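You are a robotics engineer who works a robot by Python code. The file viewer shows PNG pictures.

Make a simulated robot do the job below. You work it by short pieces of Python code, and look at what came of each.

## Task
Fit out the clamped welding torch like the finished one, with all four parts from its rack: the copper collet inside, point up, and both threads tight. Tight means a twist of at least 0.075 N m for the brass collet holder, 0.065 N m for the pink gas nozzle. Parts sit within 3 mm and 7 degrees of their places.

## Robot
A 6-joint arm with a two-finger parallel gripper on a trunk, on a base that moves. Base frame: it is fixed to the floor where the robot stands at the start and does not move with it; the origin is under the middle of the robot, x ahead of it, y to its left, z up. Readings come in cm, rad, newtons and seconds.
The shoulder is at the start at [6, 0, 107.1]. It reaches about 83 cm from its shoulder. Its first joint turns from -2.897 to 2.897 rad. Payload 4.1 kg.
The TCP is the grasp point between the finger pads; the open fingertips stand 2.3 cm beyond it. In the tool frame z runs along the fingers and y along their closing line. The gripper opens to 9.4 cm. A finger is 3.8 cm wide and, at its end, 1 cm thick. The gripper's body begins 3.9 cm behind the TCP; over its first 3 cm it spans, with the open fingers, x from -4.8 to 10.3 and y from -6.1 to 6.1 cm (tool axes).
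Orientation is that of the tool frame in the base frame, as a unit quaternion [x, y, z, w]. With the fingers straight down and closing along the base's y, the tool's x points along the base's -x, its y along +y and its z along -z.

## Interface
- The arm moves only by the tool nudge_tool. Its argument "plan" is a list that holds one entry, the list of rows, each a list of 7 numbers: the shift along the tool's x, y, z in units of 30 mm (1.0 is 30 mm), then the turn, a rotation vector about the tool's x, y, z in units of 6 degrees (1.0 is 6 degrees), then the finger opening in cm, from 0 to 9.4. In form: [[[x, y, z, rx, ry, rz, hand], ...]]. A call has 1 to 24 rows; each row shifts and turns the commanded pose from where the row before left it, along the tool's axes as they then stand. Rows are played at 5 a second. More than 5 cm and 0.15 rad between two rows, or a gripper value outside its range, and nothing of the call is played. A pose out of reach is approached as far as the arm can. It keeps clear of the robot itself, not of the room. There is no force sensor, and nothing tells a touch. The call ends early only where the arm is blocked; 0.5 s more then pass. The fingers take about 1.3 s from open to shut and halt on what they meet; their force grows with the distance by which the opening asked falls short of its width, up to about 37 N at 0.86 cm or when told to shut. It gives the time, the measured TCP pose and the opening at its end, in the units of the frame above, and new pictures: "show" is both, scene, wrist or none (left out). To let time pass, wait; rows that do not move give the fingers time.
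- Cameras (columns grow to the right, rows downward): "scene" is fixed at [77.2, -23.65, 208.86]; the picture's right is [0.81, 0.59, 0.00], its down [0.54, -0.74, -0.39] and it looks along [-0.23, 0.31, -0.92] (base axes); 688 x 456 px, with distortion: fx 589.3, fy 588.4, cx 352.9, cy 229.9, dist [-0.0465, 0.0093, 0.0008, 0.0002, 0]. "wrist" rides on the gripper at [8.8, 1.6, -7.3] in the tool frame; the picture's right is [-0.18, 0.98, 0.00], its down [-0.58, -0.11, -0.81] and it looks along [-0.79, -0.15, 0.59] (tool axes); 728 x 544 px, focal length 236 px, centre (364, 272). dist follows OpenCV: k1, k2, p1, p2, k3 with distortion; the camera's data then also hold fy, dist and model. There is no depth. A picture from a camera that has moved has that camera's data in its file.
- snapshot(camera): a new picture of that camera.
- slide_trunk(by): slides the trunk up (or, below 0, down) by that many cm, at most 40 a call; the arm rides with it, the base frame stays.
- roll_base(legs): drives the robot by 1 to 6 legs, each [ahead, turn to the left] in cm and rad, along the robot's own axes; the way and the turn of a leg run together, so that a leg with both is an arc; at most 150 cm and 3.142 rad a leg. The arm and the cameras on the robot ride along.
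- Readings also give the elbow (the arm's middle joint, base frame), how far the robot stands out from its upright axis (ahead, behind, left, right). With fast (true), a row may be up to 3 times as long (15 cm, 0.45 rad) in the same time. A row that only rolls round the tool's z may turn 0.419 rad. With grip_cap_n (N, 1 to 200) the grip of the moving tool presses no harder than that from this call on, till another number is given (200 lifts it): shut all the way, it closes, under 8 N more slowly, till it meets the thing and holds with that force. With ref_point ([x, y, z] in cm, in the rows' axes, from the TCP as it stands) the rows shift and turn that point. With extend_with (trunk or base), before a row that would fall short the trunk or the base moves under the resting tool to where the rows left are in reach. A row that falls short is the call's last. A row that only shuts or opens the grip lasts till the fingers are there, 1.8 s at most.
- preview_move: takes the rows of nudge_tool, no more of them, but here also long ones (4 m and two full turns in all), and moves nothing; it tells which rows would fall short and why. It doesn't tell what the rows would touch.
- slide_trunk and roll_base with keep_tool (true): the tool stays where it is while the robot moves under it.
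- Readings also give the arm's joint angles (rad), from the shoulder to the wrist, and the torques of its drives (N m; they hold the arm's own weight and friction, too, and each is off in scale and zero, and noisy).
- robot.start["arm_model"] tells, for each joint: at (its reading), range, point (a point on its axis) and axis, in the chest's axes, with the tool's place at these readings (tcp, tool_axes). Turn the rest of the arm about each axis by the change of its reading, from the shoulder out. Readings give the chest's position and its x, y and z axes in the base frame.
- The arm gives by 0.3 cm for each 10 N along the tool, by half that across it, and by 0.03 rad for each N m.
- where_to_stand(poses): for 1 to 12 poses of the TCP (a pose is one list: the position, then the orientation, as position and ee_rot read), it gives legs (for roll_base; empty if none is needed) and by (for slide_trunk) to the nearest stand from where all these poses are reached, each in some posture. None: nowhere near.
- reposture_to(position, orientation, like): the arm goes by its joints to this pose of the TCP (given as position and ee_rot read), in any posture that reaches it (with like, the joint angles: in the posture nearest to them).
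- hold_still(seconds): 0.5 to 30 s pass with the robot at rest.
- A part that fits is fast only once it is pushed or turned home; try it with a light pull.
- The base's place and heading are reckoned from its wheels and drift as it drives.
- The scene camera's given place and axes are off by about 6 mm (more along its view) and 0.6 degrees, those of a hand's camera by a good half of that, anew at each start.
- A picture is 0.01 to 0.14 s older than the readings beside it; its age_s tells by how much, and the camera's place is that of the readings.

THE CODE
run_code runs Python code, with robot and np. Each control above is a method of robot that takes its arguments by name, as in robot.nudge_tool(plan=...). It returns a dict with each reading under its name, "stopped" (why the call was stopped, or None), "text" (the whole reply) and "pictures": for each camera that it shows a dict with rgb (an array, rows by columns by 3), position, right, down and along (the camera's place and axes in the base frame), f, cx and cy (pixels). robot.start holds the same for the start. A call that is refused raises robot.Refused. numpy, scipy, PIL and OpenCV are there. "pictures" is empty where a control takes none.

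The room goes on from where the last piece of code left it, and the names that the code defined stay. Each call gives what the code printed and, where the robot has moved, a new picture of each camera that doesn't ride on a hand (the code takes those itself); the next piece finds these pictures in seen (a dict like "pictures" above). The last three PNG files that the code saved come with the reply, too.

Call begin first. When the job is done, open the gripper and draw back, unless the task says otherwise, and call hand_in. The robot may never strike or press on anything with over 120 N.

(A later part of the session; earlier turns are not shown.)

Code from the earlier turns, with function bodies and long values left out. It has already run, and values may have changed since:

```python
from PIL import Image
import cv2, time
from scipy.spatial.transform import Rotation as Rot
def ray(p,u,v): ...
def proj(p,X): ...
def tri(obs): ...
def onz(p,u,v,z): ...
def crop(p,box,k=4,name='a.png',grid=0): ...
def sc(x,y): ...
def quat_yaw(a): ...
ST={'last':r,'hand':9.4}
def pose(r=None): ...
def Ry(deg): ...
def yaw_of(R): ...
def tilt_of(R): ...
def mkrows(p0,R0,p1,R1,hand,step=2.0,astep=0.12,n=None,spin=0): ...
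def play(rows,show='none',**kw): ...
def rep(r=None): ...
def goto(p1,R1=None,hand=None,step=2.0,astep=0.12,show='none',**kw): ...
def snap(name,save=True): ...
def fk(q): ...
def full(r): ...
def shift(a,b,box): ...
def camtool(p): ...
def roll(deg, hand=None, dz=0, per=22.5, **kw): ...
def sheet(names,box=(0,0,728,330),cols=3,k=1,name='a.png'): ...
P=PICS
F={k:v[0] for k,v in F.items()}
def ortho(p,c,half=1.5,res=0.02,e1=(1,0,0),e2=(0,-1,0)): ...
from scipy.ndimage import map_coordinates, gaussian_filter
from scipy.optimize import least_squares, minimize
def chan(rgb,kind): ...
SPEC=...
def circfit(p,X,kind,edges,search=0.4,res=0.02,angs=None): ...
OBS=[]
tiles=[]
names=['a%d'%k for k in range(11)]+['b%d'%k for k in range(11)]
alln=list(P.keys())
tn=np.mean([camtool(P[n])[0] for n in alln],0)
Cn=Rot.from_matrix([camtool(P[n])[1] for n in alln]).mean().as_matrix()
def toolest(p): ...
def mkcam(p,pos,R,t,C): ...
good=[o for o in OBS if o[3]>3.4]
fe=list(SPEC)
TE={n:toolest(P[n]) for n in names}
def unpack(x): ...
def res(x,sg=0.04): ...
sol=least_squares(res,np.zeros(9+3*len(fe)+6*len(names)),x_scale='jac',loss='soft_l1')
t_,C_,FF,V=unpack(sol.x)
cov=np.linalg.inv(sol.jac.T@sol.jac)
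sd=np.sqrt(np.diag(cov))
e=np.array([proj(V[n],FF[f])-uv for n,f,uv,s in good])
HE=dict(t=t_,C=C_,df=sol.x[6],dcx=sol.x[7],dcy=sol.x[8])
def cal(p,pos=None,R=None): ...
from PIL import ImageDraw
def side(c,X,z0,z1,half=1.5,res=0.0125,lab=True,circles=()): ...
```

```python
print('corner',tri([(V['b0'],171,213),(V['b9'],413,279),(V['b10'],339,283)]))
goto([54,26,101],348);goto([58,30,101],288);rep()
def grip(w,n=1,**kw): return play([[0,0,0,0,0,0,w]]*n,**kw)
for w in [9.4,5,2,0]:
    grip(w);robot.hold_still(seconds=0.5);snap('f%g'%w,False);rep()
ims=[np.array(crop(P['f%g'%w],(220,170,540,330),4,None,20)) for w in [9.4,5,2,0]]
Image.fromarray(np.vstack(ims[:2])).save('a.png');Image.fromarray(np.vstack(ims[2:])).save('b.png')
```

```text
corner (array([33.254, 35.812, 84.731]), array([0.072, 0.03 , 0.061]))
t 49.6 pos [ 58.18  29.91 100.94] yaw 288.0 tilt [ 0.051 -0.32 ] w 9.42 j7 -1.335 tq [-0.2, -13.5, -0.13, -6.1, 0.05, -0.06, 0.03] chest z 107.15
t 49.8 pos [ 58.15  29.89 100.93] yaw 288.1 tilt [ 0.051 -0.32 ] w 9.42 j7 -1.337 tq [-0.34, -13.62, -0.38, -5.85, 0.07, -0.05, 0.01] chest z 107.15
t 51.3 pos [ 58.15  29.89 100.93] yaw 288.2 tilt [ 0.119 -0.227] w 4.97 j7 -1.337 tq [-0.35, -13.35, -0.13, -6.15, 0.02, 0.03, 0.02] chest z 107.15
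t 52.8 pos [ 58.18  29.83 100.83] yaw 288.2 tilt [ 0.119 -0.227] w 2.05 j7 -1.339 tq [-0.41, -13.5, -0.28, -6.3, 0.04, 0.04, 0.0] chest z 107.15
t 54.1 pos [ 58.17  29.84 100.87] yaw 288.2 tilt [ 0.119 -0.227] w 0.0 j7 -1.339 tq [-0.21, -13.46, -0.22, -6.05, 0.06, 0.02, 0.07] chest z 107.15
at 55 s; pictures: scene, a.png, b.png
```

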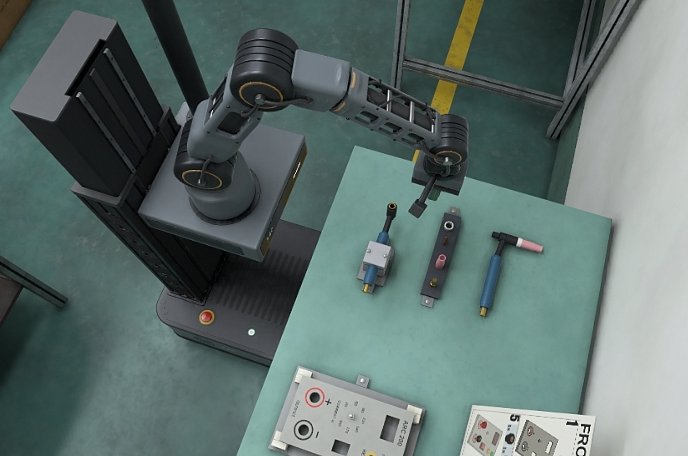

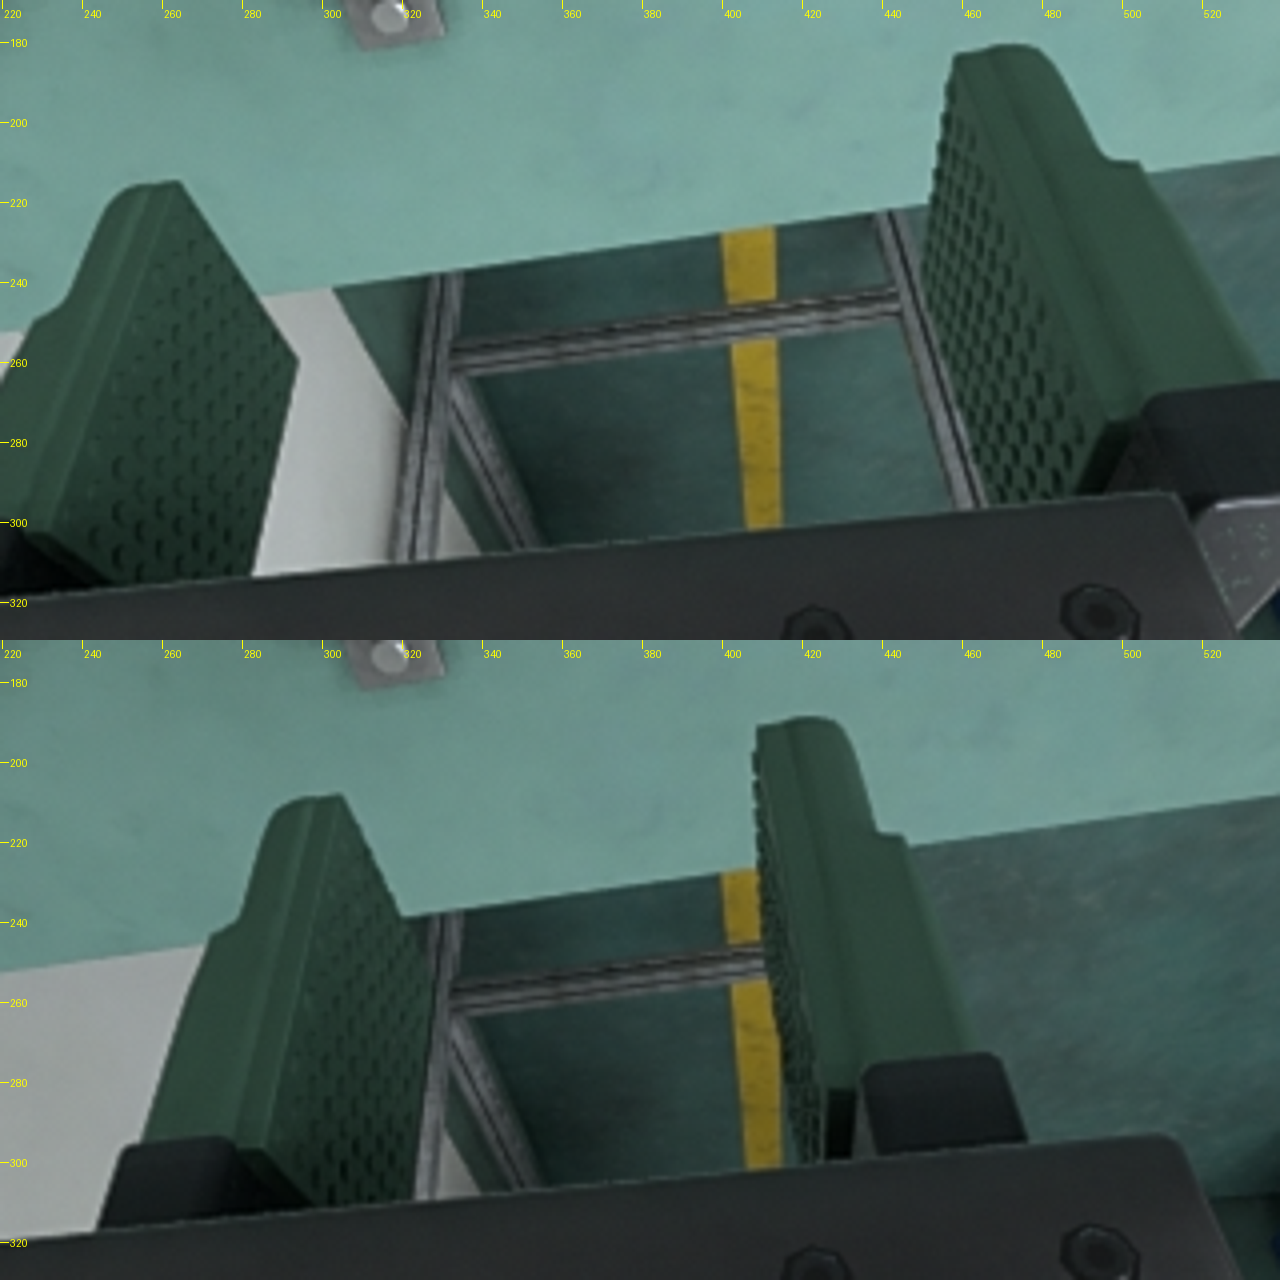

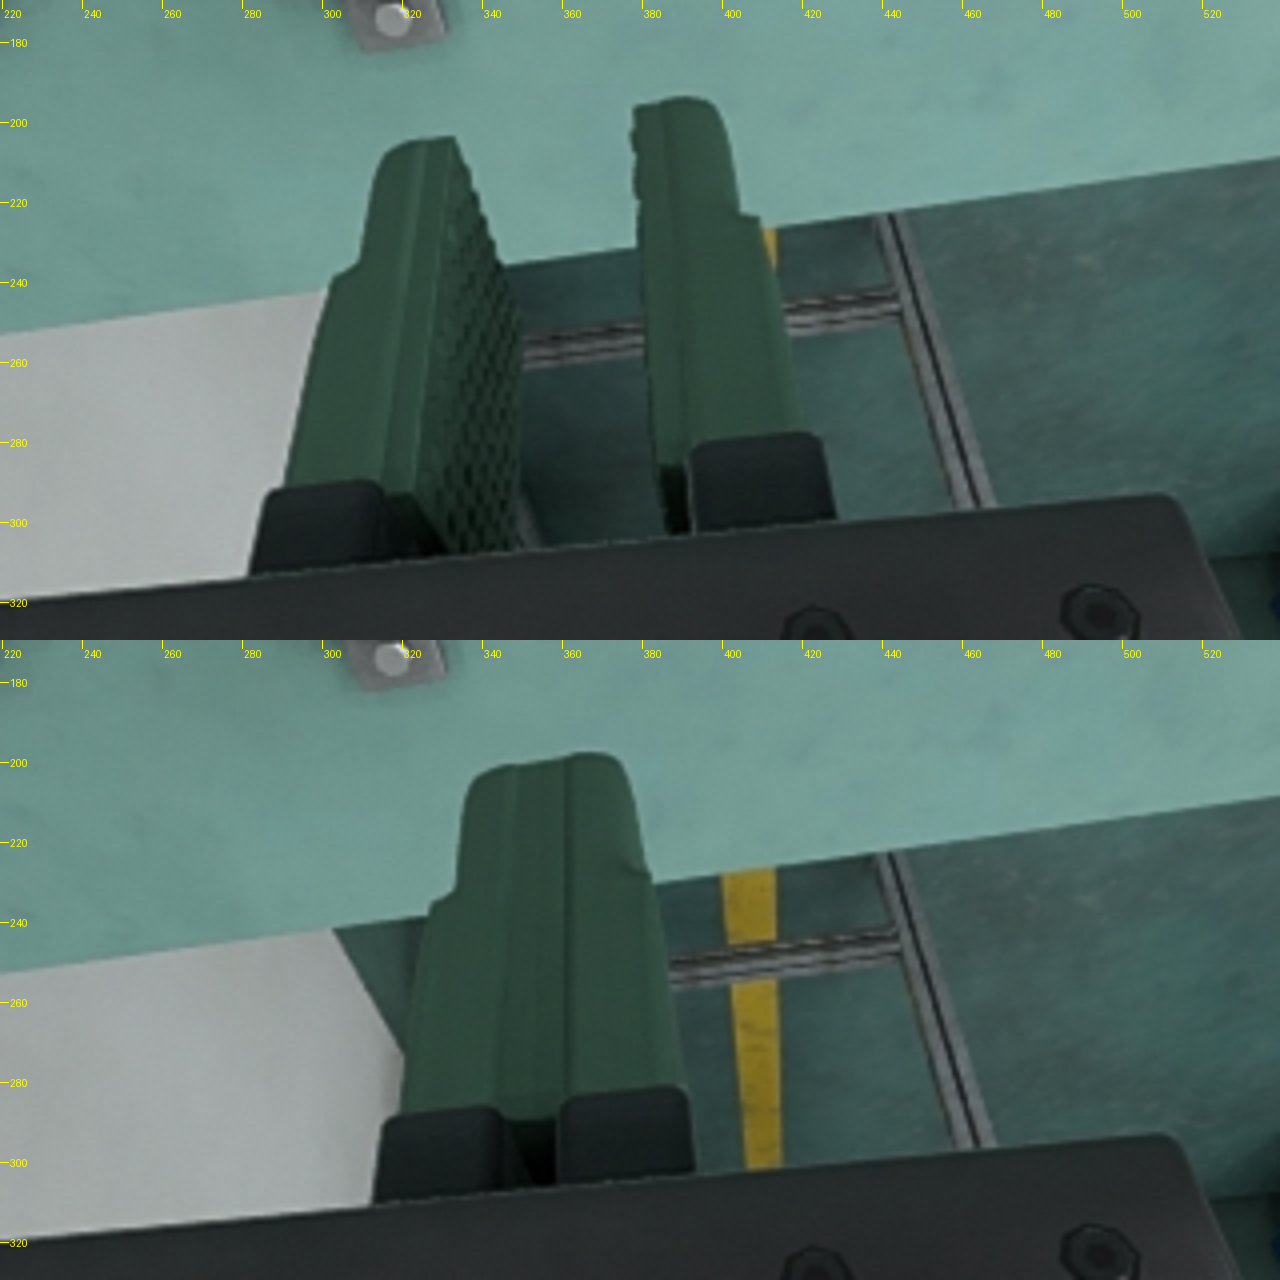

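```python
def tcam(p): return cal(p,np.zeros(3),np.eye(3))
TC=tcam(P['f0'])
ob=[(9.42,1,458,183.25),(9.42,-1,264.25,214.75),(4.97,1,408.75,191.25),(4.97,-1,305,208),(2.05,1,378,196),(2.05,-1,333.25,203.5)]
def rf(x): return np.concatenate([proj(TC,[x[0],x[1]+s*(w/2+x[3]),x[2]])-[u,v] for w,s,u,v in ob])
o=least_squares(rf,[1.9,0,2.3,0]);print(o.x,o.fun)
def ony(c,u,v,y):
    o,d=ray(c,u,v);return o+d*(y-o[1])/d[1]
print('far tip corner',ony(TC,294.25,259.5,-4.71),'near top corner',ony(TC,220+48/4-.5,170+535/4-.5,-4.71),ony(TC,220+1105/4-.5,170+422/4-.5,4.71))
for z in [0,1,2,2.3,3,4,5,6]: print(z,proj(TC,[0,0,z]))
# rack top corners
crop(P['a5'],(190,60,560,220),4,'a.png',20);crop(P['a10'],(170,60,540,240),4,'b.png',20)
def plan_view(c,X,half,res): return ortho(c,X,half,res)
Image.fromarray(np.hstack([ortho(V[n],[77,37,85.8],7,0.025) for n in ['a7','a1','a0']])).save('c.png')
```

```text
[1.848 0.006 2.304 0.09 ] [ 0.053 -0.074  0.039 -0.08   0.    -0.061  0.094  0.037 -0.051  0.196 -0.135 -0.017]
far tip corner [-1.714 -4.71   2.169] near top corner [ 1.933 -4.71  -2.916] [ 2.026  4.71  -2.956]
0 [362.402 260.296]
1 [362.371 245.22 ]
2 [362.343 231.55 ]
2.3 [362.335 227.695]
3 [362.318 219.099]
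4 [362.294 207.71 ]
5 [362.273 197.253]
6 [362.253 187.619]
at 55 s; pictures: a.png, b.png, c.png
```

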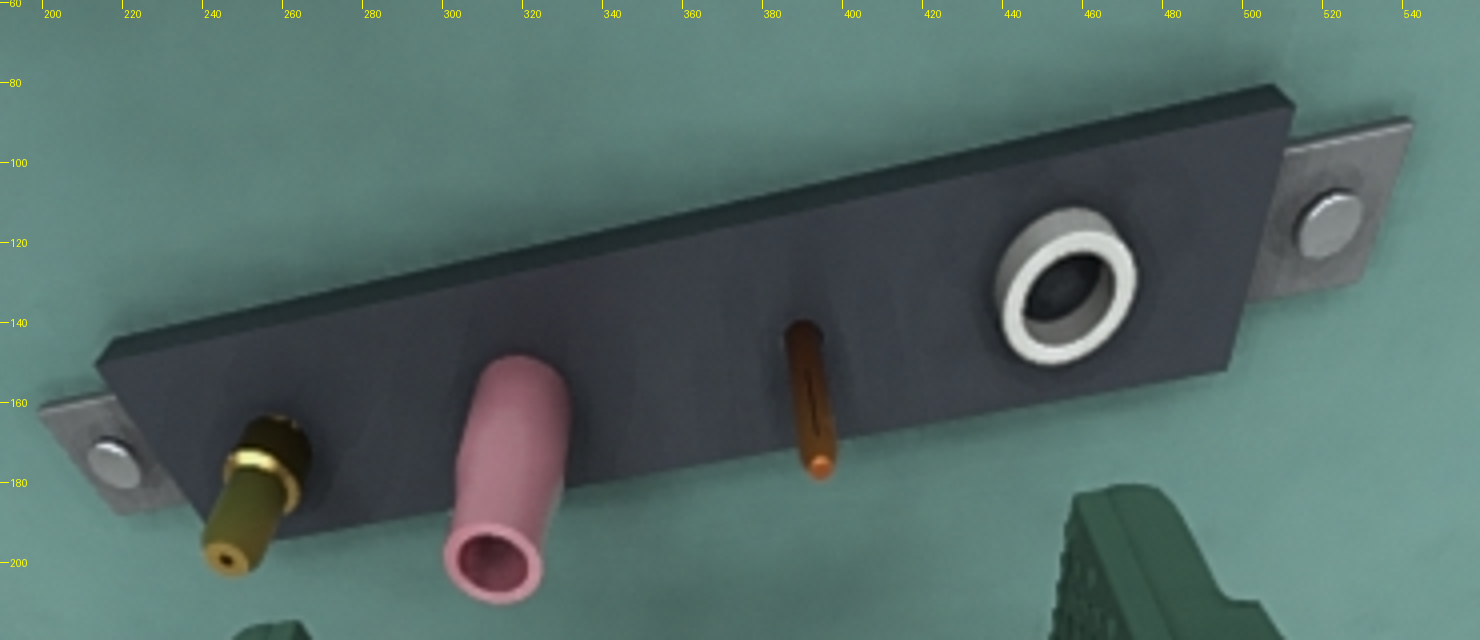

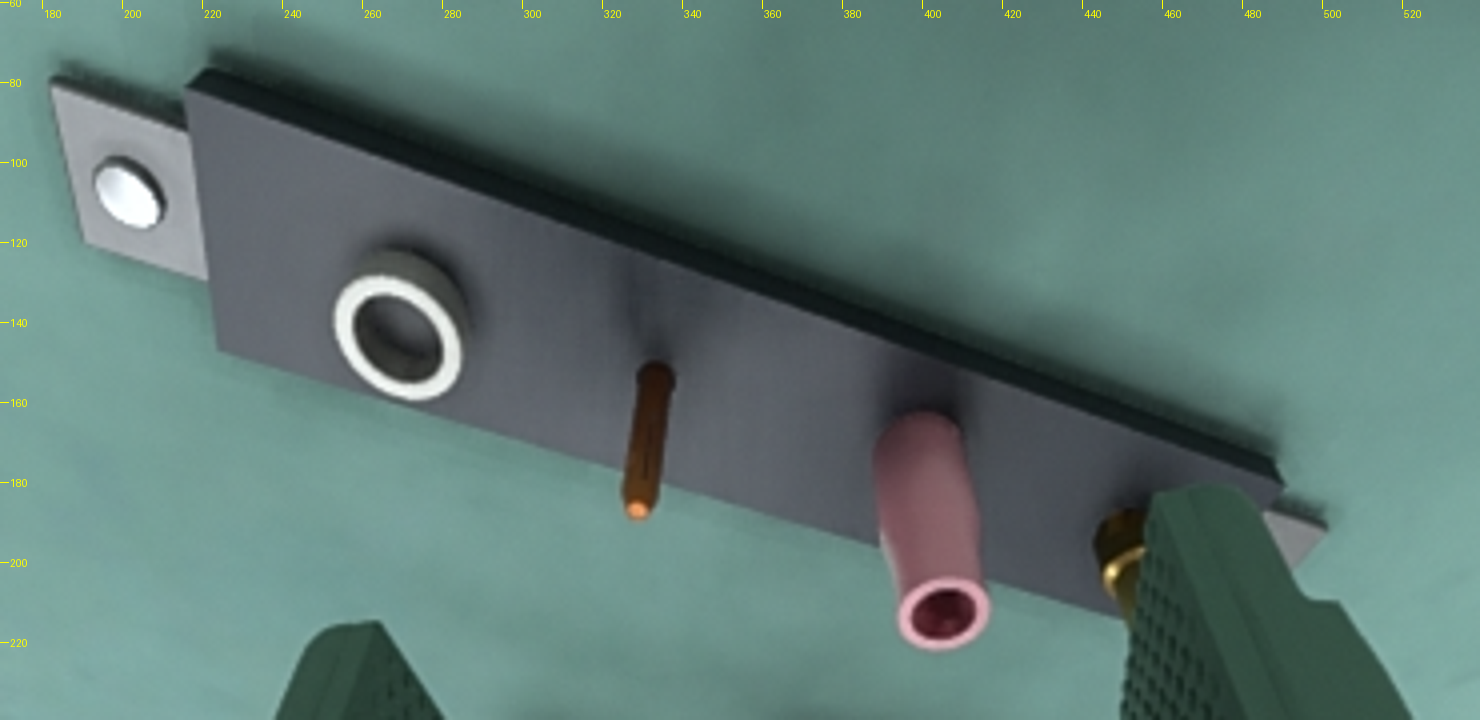

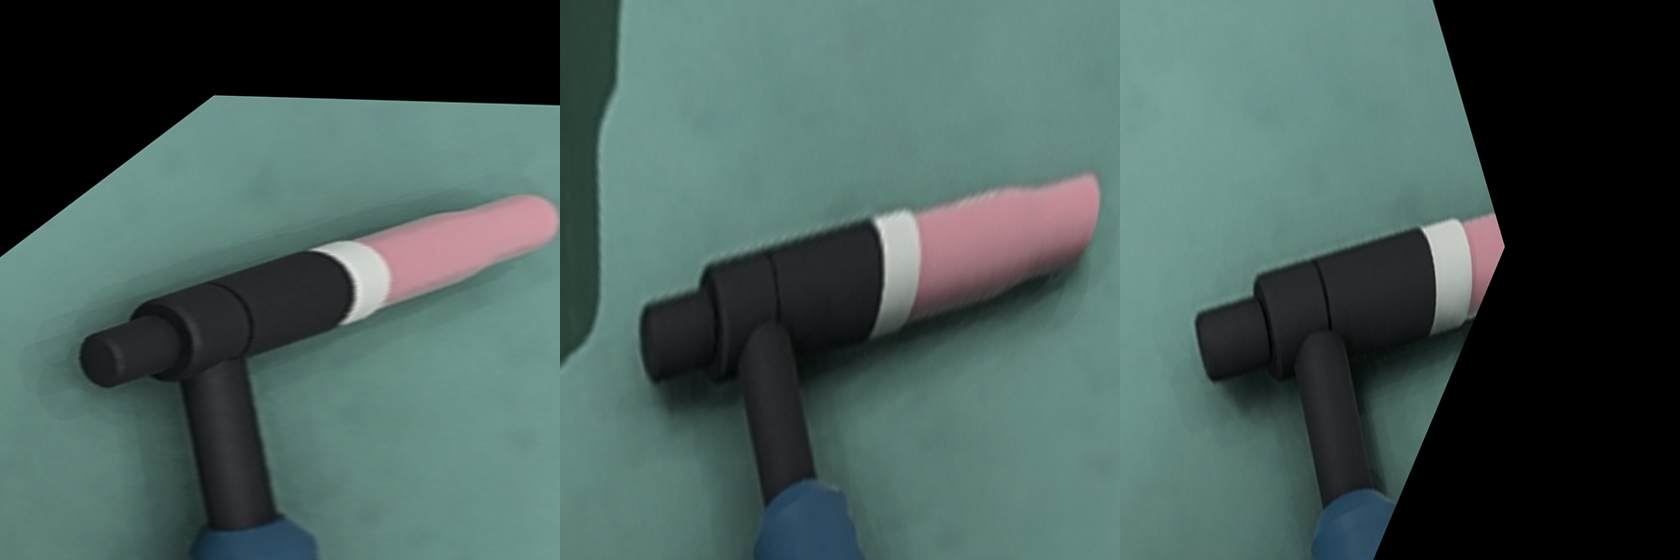

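```python
c1,e=tri([(V['a5'],513.25,86),(V['a10'],223.75,147)]);print(c1,e)
c2,e=tri([(V['a5'],496.5,152),(V['a10'],215.75,81)]);print(c2,e)
def zat(c,u,v,X):
    o,d=ray(c,u,v);s=((np.array(X)-o)[:2]@d[:2])/(d[:2]@d[:2]);return (o+s*d)
print(zat(V['a5'],507.75,80.5,c1),zat(V['a10'],221.5,76.5,c2))
c3=onz(V['a5'],190+96/4-.5,60+362/4-.5,c1[2]);print(c3,np.rad2deg(np.arctan2(*(c1-c3)[1::-1])))
zr=(c1[2]+c2[2])/2
Image.fromarray(np.hstack([side(V[n],F[f],84.5,91.3,circles=cc) for n,f,cc in [('a3','ring',[(1.02,zr)]),('a10','ring',[(1.02,zr)]),('b8','noz',[(.9,zr)]),('b7','hol',[(.64,zr),(.64,87.2)]),('b1','hol',[(.64,zr),(.64,87.2)]),('b8','col',[(.35,zr)])]])).save('a.png')
Image.fromarray(np.hstack([side(V[n],F['head'],91,95.3,circles=[(1.02,93.45),(.68,94.07)]) for n in ['a2','a8','b5','b0']])).save('b.png')
Image.fromarray(np.hstack([ortho(V[n],F['ring']*[1,1,0]+[0,0,zr],1.6,0.008) for n in ['a7','a8','a9','a6']])).save('c.png')
```

```text
[60.626 33.23  85.98 ] [0.008 0.008]
[64.416 34.473 85.957] [0.02 0.02]
[60.612 33.235 85.035] [64.403 34.444 85.024]
[66.739 14.274 85.98 ] 107.87437345251811
at 55 s; pictures: a.png, b.png, c.png
```

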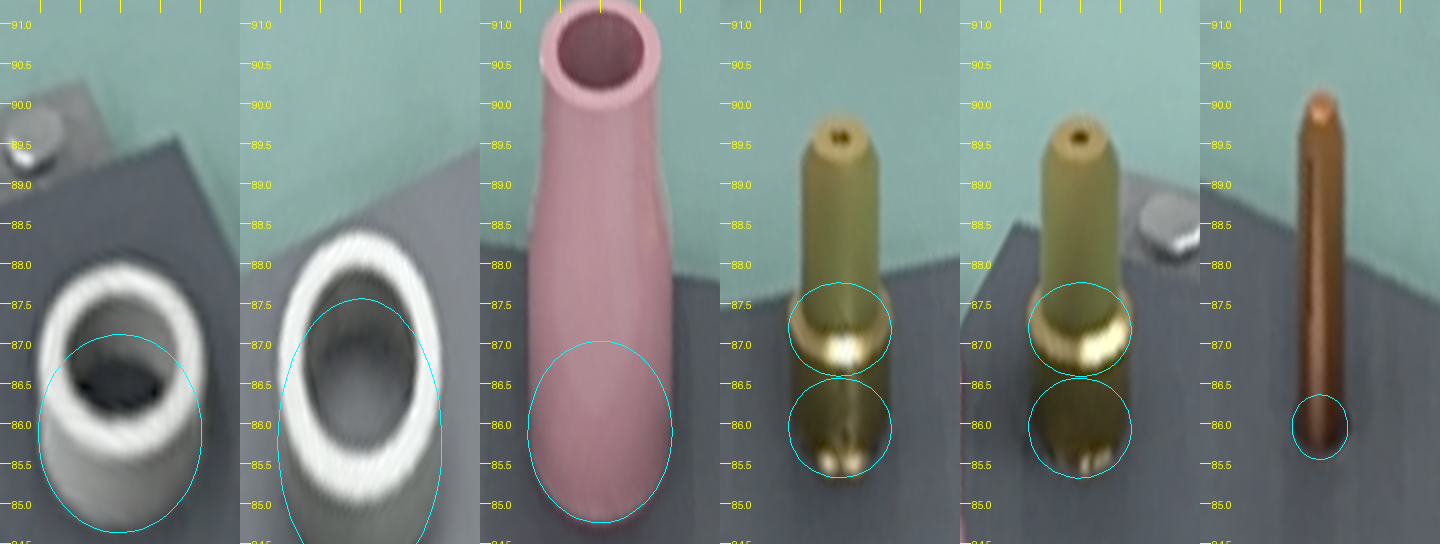

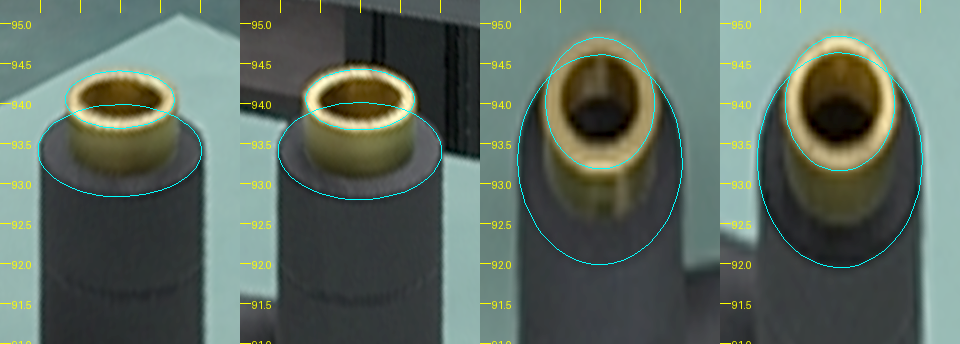

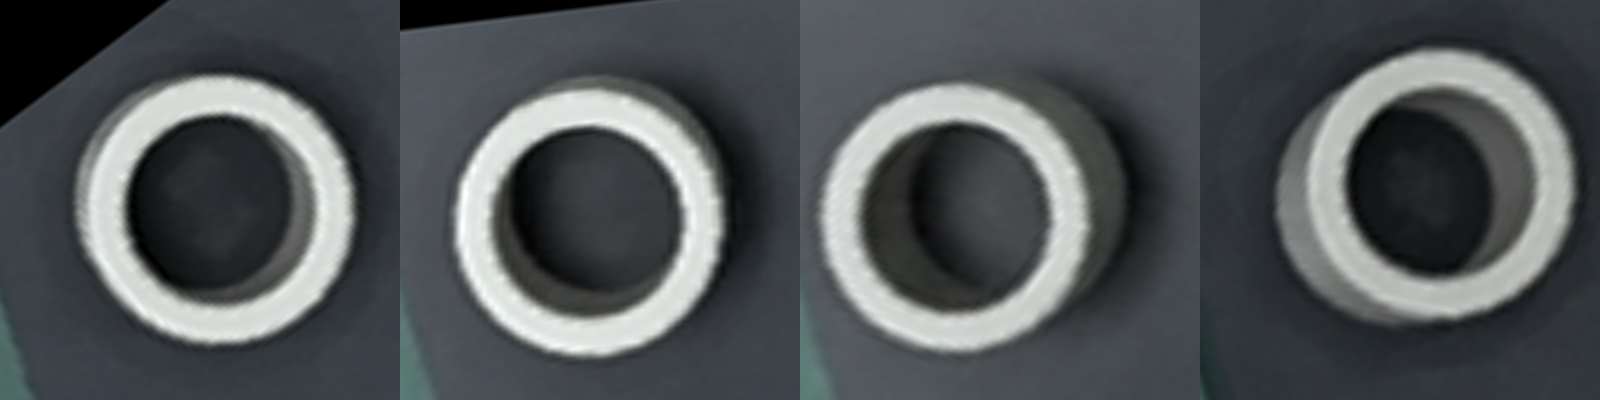

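```python
crop(P['b6'],(60,0,420,290),4,'a.png',20);crop(P['b5'],(110,100,470,320),4,'b.png',20);crop(P['b7'],(40,0,400,280),4,'c.png',20)
```

```text
at 55 s; pictures: a.png, b.png, c.png
```

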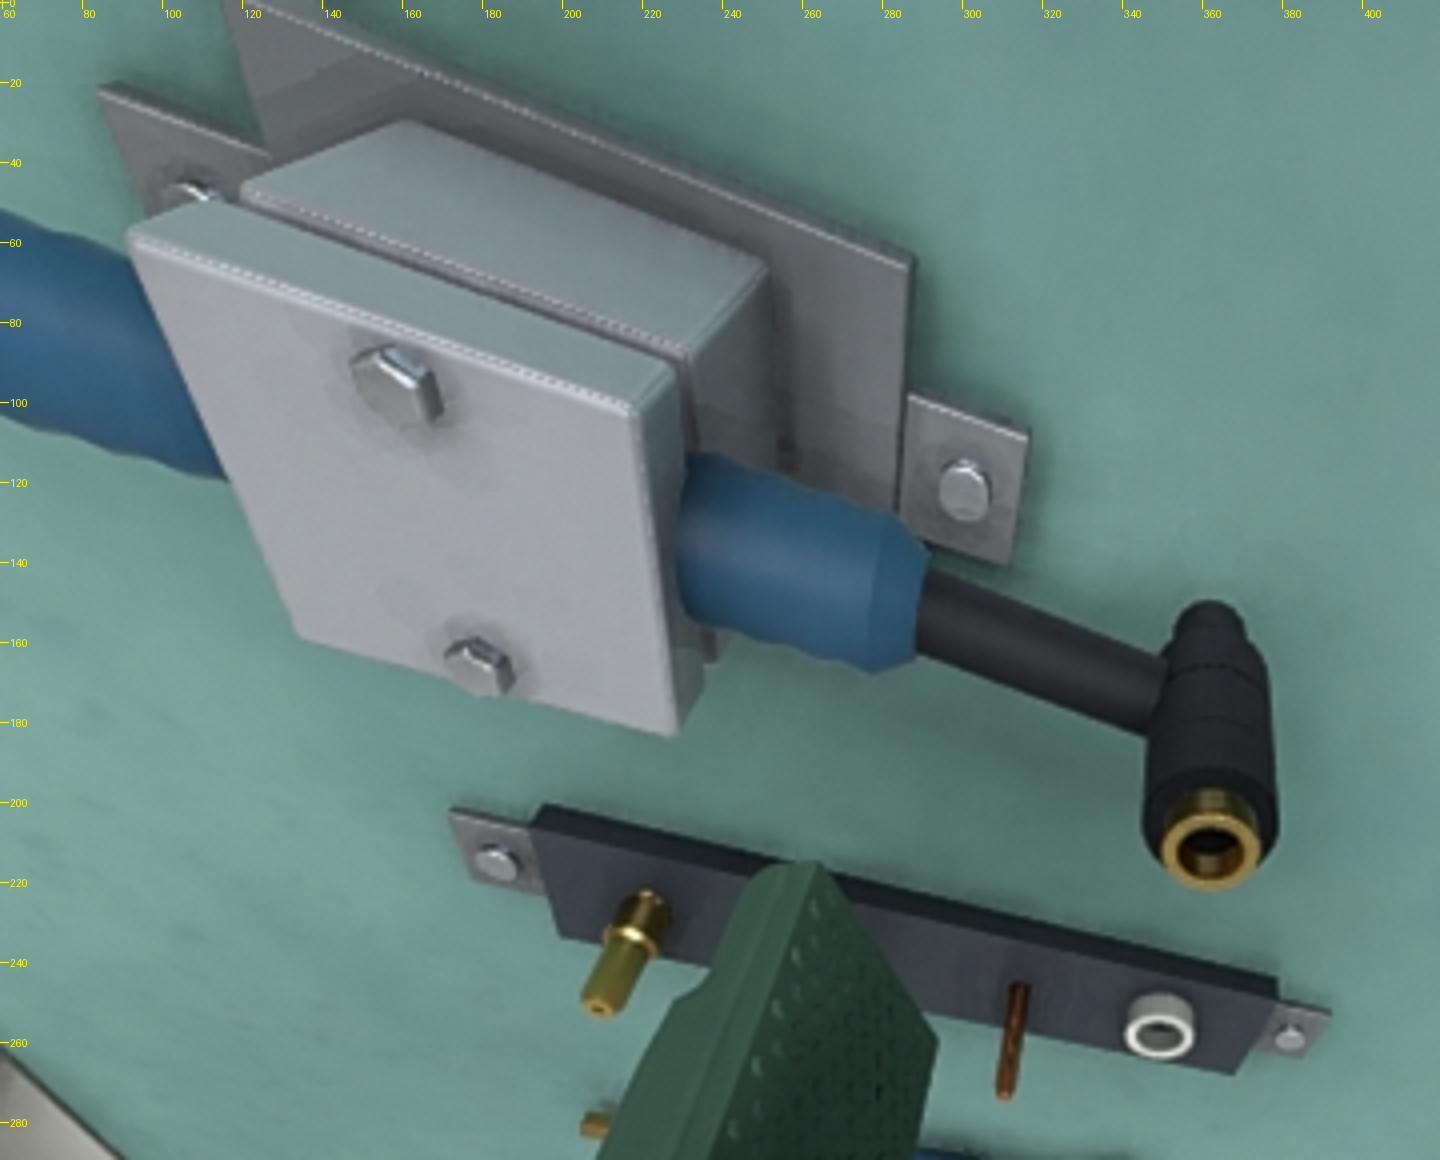

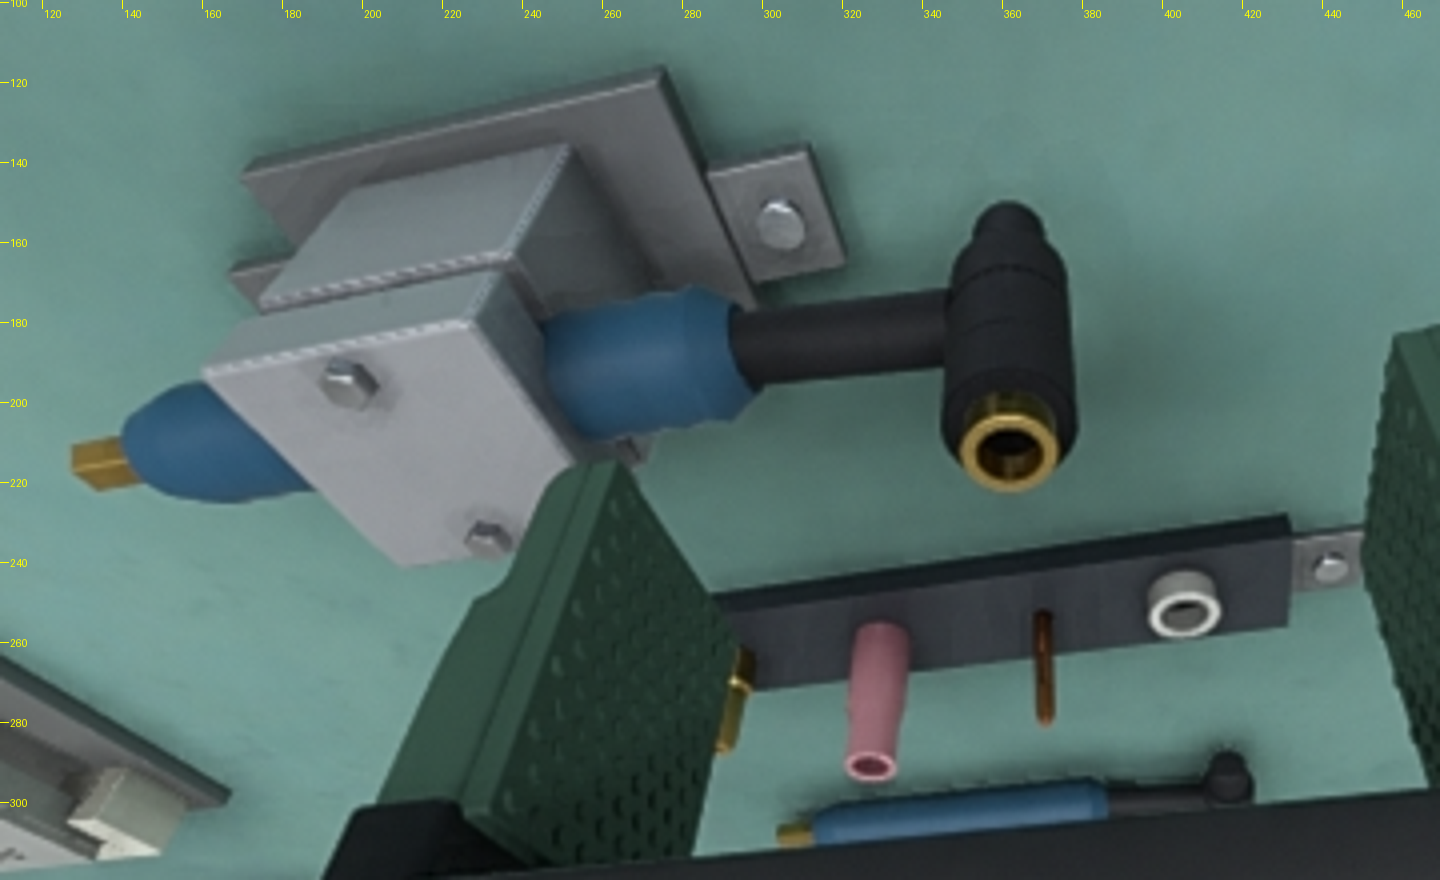

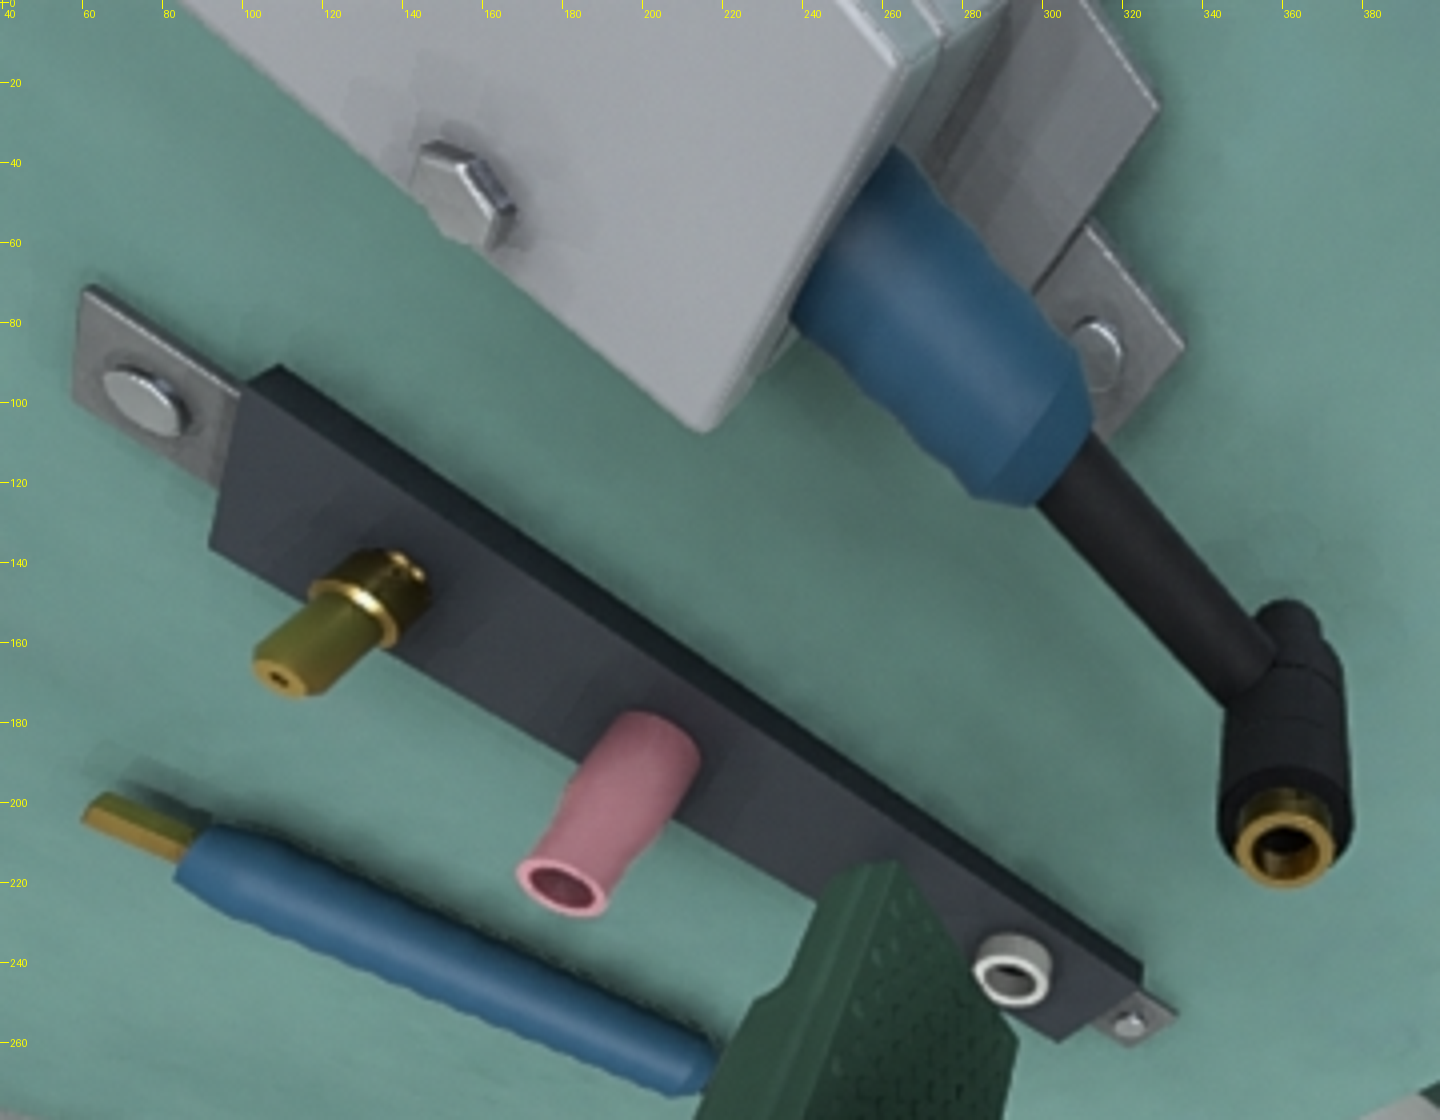

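```python
def q6(x,y): return (V['b6'],60+x/4-.5,y/4-.5)
def q5(x,y): return (V['b5'],110+x/4-.5,100+y/4-.5)
def q7(x,y): return (V['b7'],40+x/4-.5,y/4-.5)
def a5(x,y): return (V['a5'],190+x/4-.5,60+y/4-.5)
def a10(x,y): return (V['a10'],170+x/4-.5,60+y/4-.5)
LM={}
for n,ob in dict(hex1=[q6(393,390),q5(347,385)],hex2=[q6(477,672),q5(487,541),q7(455,198)],cfr=[q6(675,735),q7(703,433)],cfl=[q6(300,637),q5(402,567)],cnl=[q6(128,237),q5(203,373)],cnr=[q6(636,411),q5(468,322),q7(895,66)],
  plate=[q6(910,266),q5(660,76)],bscrew=[q6(964,494),q5(780,227)],tab=[q6(1028,437),q5(808,152),q7(1184,347)],sB=[q6(495,863),q7(142,402),a5(113,464)],r4=[q6(560,936),q7(210,547),a10(1283,487)],
  sA=[a5(1331,225),a10(127,195)],r1=[a5(1295,106),a10(217,350)],r2=[a5(1228,370),a10(185,86)],tA1=[a5(1413,123),a10(84,241)],tA2=[a5(1360,283),a10(50,80)],r3=[a5(96,362),q7(245,385)],tB1=[a5(38,408),q7(84,290)]).items():
    X,e=tri(ob);LM[n]=X;print(n,X,e)
def occluded(c,X,w,m=0.5):
    # does the sight line to X cross the fingers or the gripper body?
    R,pos=c['R'],c['tcp'];o=R.T@(c['position']-pos);T=R.T@(X-pos)
    Q=o+np.linspace(0.02,1,120)[:,None]*(T-o)
    f=(abs(Q[:,0])<1.95+m)&(Q[:,2]<2.3+m)&(abs(Q[:,1])>w/2-m)&(abs(Q[:,1])<w/2+1.7+m)
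    uv=proj(c,X)
    return f.any() or not(12<uv[0]<716 and 12<uv[1]<(295 if 170<uv[0]<570 else 500)) or (X-c['position'])@c['along']<1
def hp(rgb):
    a=rgb.astype(np.float32);a=gaussian_filter(a,(1.2,1.2,0))-gaussian_filter(a,(9,9,0));return a
def match(c,ref,X,half=0.8,srch=0.4,res=0.03):
    T=hp(ortho(ref,X,half+srch,res));I=hp(ortho(c,X,half+srch,res));k=int(round(srch/res))
    s=cv2.matchTemplate(I,np.ascontiguousarray(T[k:-k,k:-k]),cv2.TM_CCOEFF_NORMED);j,i=np.unravel_index(s.argmax(),s.shape)
    if not(0<i<s.shape[1]-1 and 0<j<s.shape[0]-1): return None,0
    dx=i+.5*(s[j,i-1]-s[j,i+1])/(s[j,i-1]-2*s[j,i]+s[j,i+1])-k;dy=j+.5*(s[j-1,i]-s[j+1,i])/(s[j-1,i]-2*s[j,i]+s[j+1,i])-k
    return proj(c,X+[dx*res,-dy*res,0]),s[j,i]
REFS={n:(V[n],9.42) for n in names}
def unit(v): return v/np.linalg.norm(v)
CIRC=set(SPEC)
def locate(p,circ=None,refs=None,verbose=False,maxang=22):
    pos0,R0=toolest(p);c=cal(p,pos0,R0);ob=[];w=p['width']
    for it in range(2):
        ob=[]
        for n,X in LM.items():
            if occluded(c,X,w): continue
            v=unit(X-c['position'])
            cand=sorted((np.rad2deg(np.arccos(np.clip(v@unit(X-r['position']),-1,1))),k) for k,(r,rw) in REFS.items() if (refs is None or k in refs) and P[k] is not p and not occluded(r,X,rw))
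            for ang,k in cand[:1]:
                if ang>maxang: continue
                uv,s=match(c,REFS[k][0],X)
                if s>0.8: ob.append((n+':'+k,X,uv,0.2+ang/60))
        for f in (CIRC if circ is None else circ):
            if occluded(c,F[f],w,0.15): continue
            Xc,uv,s=circfit(p=c,X=F[f],kind=SPEC[f][0],edges=SPEC[f][1],search=0.3)
            if s>3.5: ob.append((f,F[f],uv,0.12 if f!='col' else 0.3))
        def mk(x): return cal(p,pos0+x[:3],Rot.from_rotvec(x[3:]).as_matrix()@R0)
        def rs(x):
            cc=mk(x);return np.concatenate([(proj(cc,X)-uv)/sg for _,X,uv,sg in ob]+[x[:3]/0.08,x[3:]/0.0013])
        o=least_squares(rs,np.zeros(6),x_scale=[.1]*3+[.001]*3,loss='soft_l1');c=mk(o.x)
    c['sd']=np.sqrt(np.diag(np.linalg.inv(o.jac.T@o.jac)))[:3];c['n']=len(ob);c['width']=w
    if verbose:
        for n,X,uv,sg in ob: print('   ',n,proj(c,X)-uv,round(sg,2))
    return c
for n in ['v1','t3','t4','t5','t6','b6','b5','a8','a2']:
    c=locate(P[n],verbose=n in('v1','b6'));print(n,c['tcp'],c['sd'],c['n'],'read',toolest(P[n])[0],V[n]['tcp'] if n in V else '')
```

```text
hex1 [53.694 13.45  91.912] [0.017 0.017]
hex2 [57.098 14.615 91.976] [0.032 0.051 0.019]
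cfr [56.694 17.134 91.781] [0.005 0.005]
cfl [58.472 12.385 91.542] [0.005 0.005]
cnl [53.927 11.029 91.645] [0.005 0.005]
cnr [52.43  15.653 91.635] [0.044 0.026 0.024]
plate [51.165 17.409 85.267] [0.004 0.004]
bscrew [53.479 19.536 85.864] [0.002 0.002]
tab [52.158 20.091 85.32 ] [0.014 0.017 0.006]
sB [69.023 13.646 85.658] [0.02  0.023 0.014]
r4 [70.56  15.457 85.955] [0.011 0.01  0.019]
sA [62.124 35.014 85.603] [0.015 0.015]
r1 [60.626 33.23  85.98 ] [0.008 0.008]
r2 [64.416 34.473 85.957] [0.02 0.02]
tA1 [60.744 35.552 85.31 ] [0.002 0.002]
tA2 [62.969 36.257 85.362] [0.028 0.028]
r3 [66.767 14.25  85.986] [0.032 0.032]
tB1 [68.207 12.441 85.342] [0.04 0.04]
    sB:a5 [ 0.006 -0.098] 0.24
    sA:a5 [0.058 0.112] 0.23
    r1:a5 [0.083 0.51 ] 0.24
    tA1:a5 [0.085 0.051] 0.23
    tA2:a5 [ 0.084 -0.247] 0.23
    r3:a5 [0.105 0.325] 0.24
    tB1:a5 [-0.109 -0.062] 0.24
    ring [-0.073 -0.036] 0.12
    hol [-0.004  0.011] 0.12
    col [-0.045  0.033] 0.3
    noz [-0.016 -0.047] 0.12
v1 [65.234 24.384 95.812] [0.012 0.009 0.008] 11 read [65.228 24.474 95.748] 
t3 [65.277 24.302 95.921] [0.012 0.009 0.008] 11 read [65.301 24.389 95.896] 
t4 [65.183 24.2   96.061] [0.012 0.009 0.009] 11 read [65.223 24.199 96.064] 
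t5 [65.231 24.244 95.998] [0.012 0.01  0.009] 11 read [65.217 24.212 95.947] 
t6 [65.334 24.379 95.966] [0.012 0.009 0.008] 11 read [65.291 24.436 95.957] 
    hex1:b5 [-0.55   0.382] 0.41
    hex2:b7 [ 1.265 -0.437] 0.41
    cfr:b7 [0.715 0.036] 0.43
    cnl:b5 [-0.736 -0.584] 0.38
    plate:b5 [-0.654  0.413] 0.4
    bscrew:b5 [0.908 0.681] 0.41
    tab:b5 [-0.182  0.424] 0.41
    sB:b7 [-0.017 -0.101] 0.31
    r4:b7 [0.319 0.081] 0.31
    sA:b7 [-0.138  0.003] 0.34
    r1:b7 [-0.876  0.292] 0.35
    r2:b5 [-0.085  0.008] 0.34
    tA1:b7 [-0.463 -0.081] 0.34
    tA2:b7 [ 0.177 -0.12 ] 0.34
    r3:b7 [-0.9    0.282] 0.32
    tB1:b7 [-0.179 -0.068] 0.31
    ring [0.074 0.069] 0.12
    hol [ 0.28  -0.089] 0.12
    head [ 0.002 -0.024] 0.12
b6 [51.88  24.004 97.785] [0.012 0.011 0.018] 19 read [51.879 23.957 97.736] [51.897 24.018 97.756]
b5 [51.859 24.097 97.741] [0.018 0.009 0.022] 10 read [51.814 24.128 97.724] [51.851 24.095 97.757]
a8 [65.989 24.911 95.747] [0.008 0.011 0.011] 6 read [65.988 24.878 95.821] [65.989 24.917 95.749]
a2 [65.984 24.966 95.771] [0.007 0.008 0.013] 9 read [65.912 24.854 95.898] [65.984 24.968 95.764]
at 55 s; pictures: none, as the robot has not moved
```

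```python
CNT=[0]
def look(name=None,**kw):
    if name is None: CNT[0]+=1;name='s%d'%CNT[0]
    p=snap(name,False);c=locate(p,**kw);ST['c']=c;ST['pn']=name;p['loc']=c;return c
def rel(dp,hand=None,step=1.5,n=None,drot=None,**kw):
    _,R=pose();hand=ST['hand'] if hand is None else hand
    R1=R if drot is None else Rot.from_rotvec(drot).as_matrix()@R
    return play(mkrows(np.zeros(3),R,np.array(dp,float),R1,hand,step,n=n),**kw)
def settle(): ST['last']=robot.hold_still(seconds=0.5)
def to_yaw(y,**kw):
    # roll by the way that stays inside the last joint's range
    _,R=pose();d=(yaw_of(R)-y+180)%360-180;j=ST['last']['joint angles'][6]
    if j+np.deg2rad(d)>2.97: d-=360
    if j+np.deg2rad(d)<-2.97: d+=360
    return roll(d,**kw)
def level(c):
    z=c['R'][:,2];return np.cross(z,[0,0,-1.])
def servo(T,tol=0.03,tolz=0.06,it=10,off=None,gain=0.7,quiet=False,**kw):
    # off: a point in the tool frame (x,y,z) whose xy is to be brought over T's xy; T[2] is the TCP's height
    T=np.array(T,float)
    for i in range(it+1):
        settle();c=look(**kw);Q=c['tcp'].copy()
        if off is not None: Q[:2]=(c['tcp']+c['R']@np.array(off))[:2]
        e=T-Q
        if not quiet: print('  err',e,'sd',c['sd'],'n',c['n'],'tilt',tilt_of(c['R']),'yaw %.1f'%yaw_of(c['R']))
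        if (np.hypot(*e[:2])<tol and abs(e[2])<tolz) or i==it: break
        lv=level(c)
        rel(e*(1 if np.linalg.norm(e)>0.4 else gain),drot=lv*0.7 if np.linalg.norm(lv)>0.004 else None)
    return c,e
def show(name=None,box=(270,130,460,310),k=6,fn='a.png',circles=()):
    p=P[name or ST['pn']];im=crop(p,box,k,None,20);d=ImageDraw.Draw(im);c=p.get('loc') or cal(p)
    for X,r_,col in circles:
        th=np.linspace(0,2*np.pi,72);uv=proj(c,np.array(X)+r_*np.stack([np.cos(th),np.sin(th),0*th],1))
        d.line([((u-box[0]+.5)*k,(v-box[1]+.5)*k) for u,v in uv],fill=col)
    if fn: im.save(fn)
    return im
grip(3.6);to_yaw(108)
goto([*F['ring'][:2],99],108);goto([*F['ring'][:2],91.0],108);rep()
c,e=servo([*F['ring'][:2],90.2],tol=0.04,tolz=0.1)
show(box=(150,60,560,320),k=3,circles=[(F['ring'],1.02,'cyan')])
```

```text
t 60.4 pos [63.27 30.86 90.92] yaw 108.1 tilt [0. 0.] w 3.62 j7 1.763 tq [-0.62, -15.99, -0.05, -5.91, 0.1, -0.03, 0.08] chest z 107.15
  err [-0.021 -0.067 -0.823] sd [0.009 0.013 0.015] n 3 tilt [0.058 0.049] yaw 108.1
  err [-0.011  0.071 -0.075] sd [0.007 0.012 0.014] n 2 tilt [0.083 0.102] yaw 108.1
  err [-0.011  0.067  0.038] sd [0.007 0.013 0.014] n 2 tilt [0.057 0.084] yaw 108.1
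  err [ 0.049 -0.017  0.046] sd [0.007 0.013 0.015] n 2 tilt [0.041 0.085] yaw 108.1
  err [-0.085 -0.003  0.058] sd [0.007 0.012 0.014] n 2 tilt [0.039 0.065] yaw 108.1
  err [ 0.051 -0.035 -0.045] sd [0.007 0.012 0.014] n 2 tilt [0.077 0.118] yaw 108.1
  err [-0.083 -0.017 -0.026] sd [0.007 0.013 0.015] n 2 tilt [0.063 0.082] yaw 108.1
  err [-0.085 -0.015  0.089] sd [0.007 0.013 0.015] n 2 tilt [0.055 0.079] yaw 108.1
  err [-0.01   0.025  0.085] sd [0.007 0.012 0.014] n 2 tilt [0.059 0.114] yaw 108.1
at 69 s; pictures: scene, a.png
```

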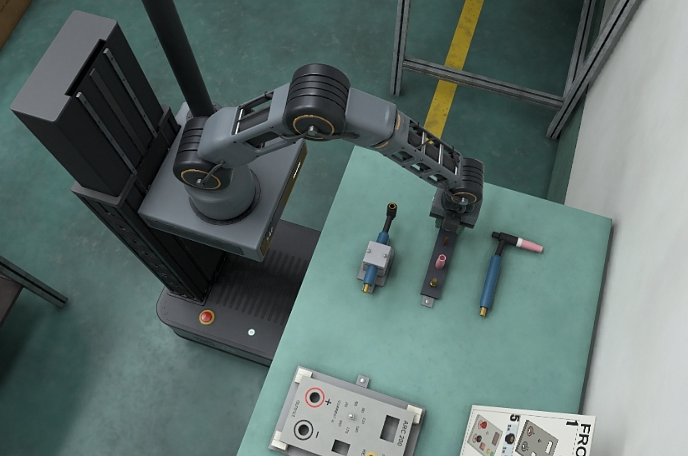

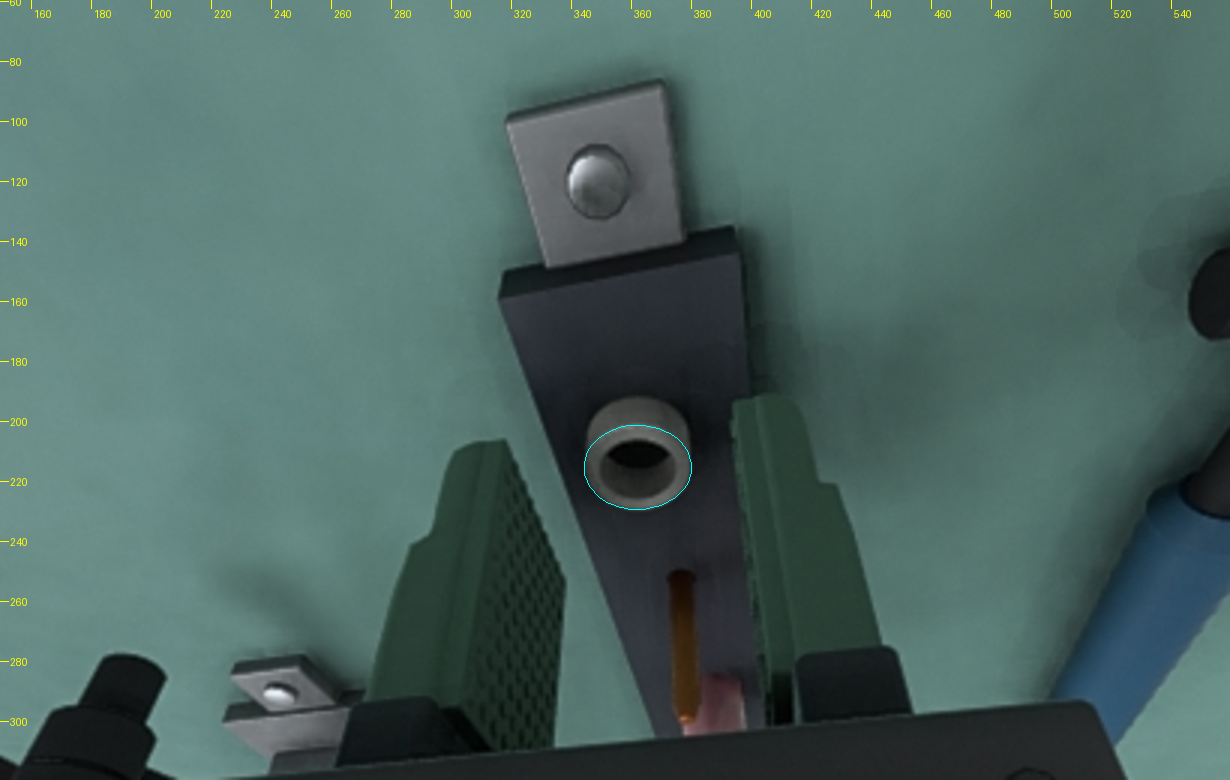

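```python
p=P[ST['pn']]
c=locate(p,verbose=True,maxang=40);print(c['tcp'],c['sd'],toolest(p)[0])
print(circfit(c,F['ring'],*SPEC['ring']),F['ring'])
for n in ['sA','r1','r2','tA1','tA2','bscrew','tab']: print(n,proj(c,LM[n]),occluded(c,LM[n],3.6))
Image.fromarray((255*(p['rgb']/255.)**0.7).astype(np.uint8)).resize((1456,1088),Image.BICUBIC).save('a.png')
```

```text
ring [0.006 0.012] 0.12
    head [-0.006 -0.009] 0.12
[63.283 30.674 90.115] [0.007 0.012 0.014] [63.282 30.694 90.1  ]
(array([63.273, 30.7  , 86.888]), array([362.123, 216.144]), np.float64(4.603122711181641)) [63.273 30.699 86.888]
sA [348.63  120.691] False
r1 [315.43  159.187] False
r2 [395.984 143.258] False
tA1 [318.162  99.834] False
tA2 [371.188  88.612] False
bscrew [242.51  292.108] True
tab [227.531 282.975] False
at 69 s; pictures: a.png
```

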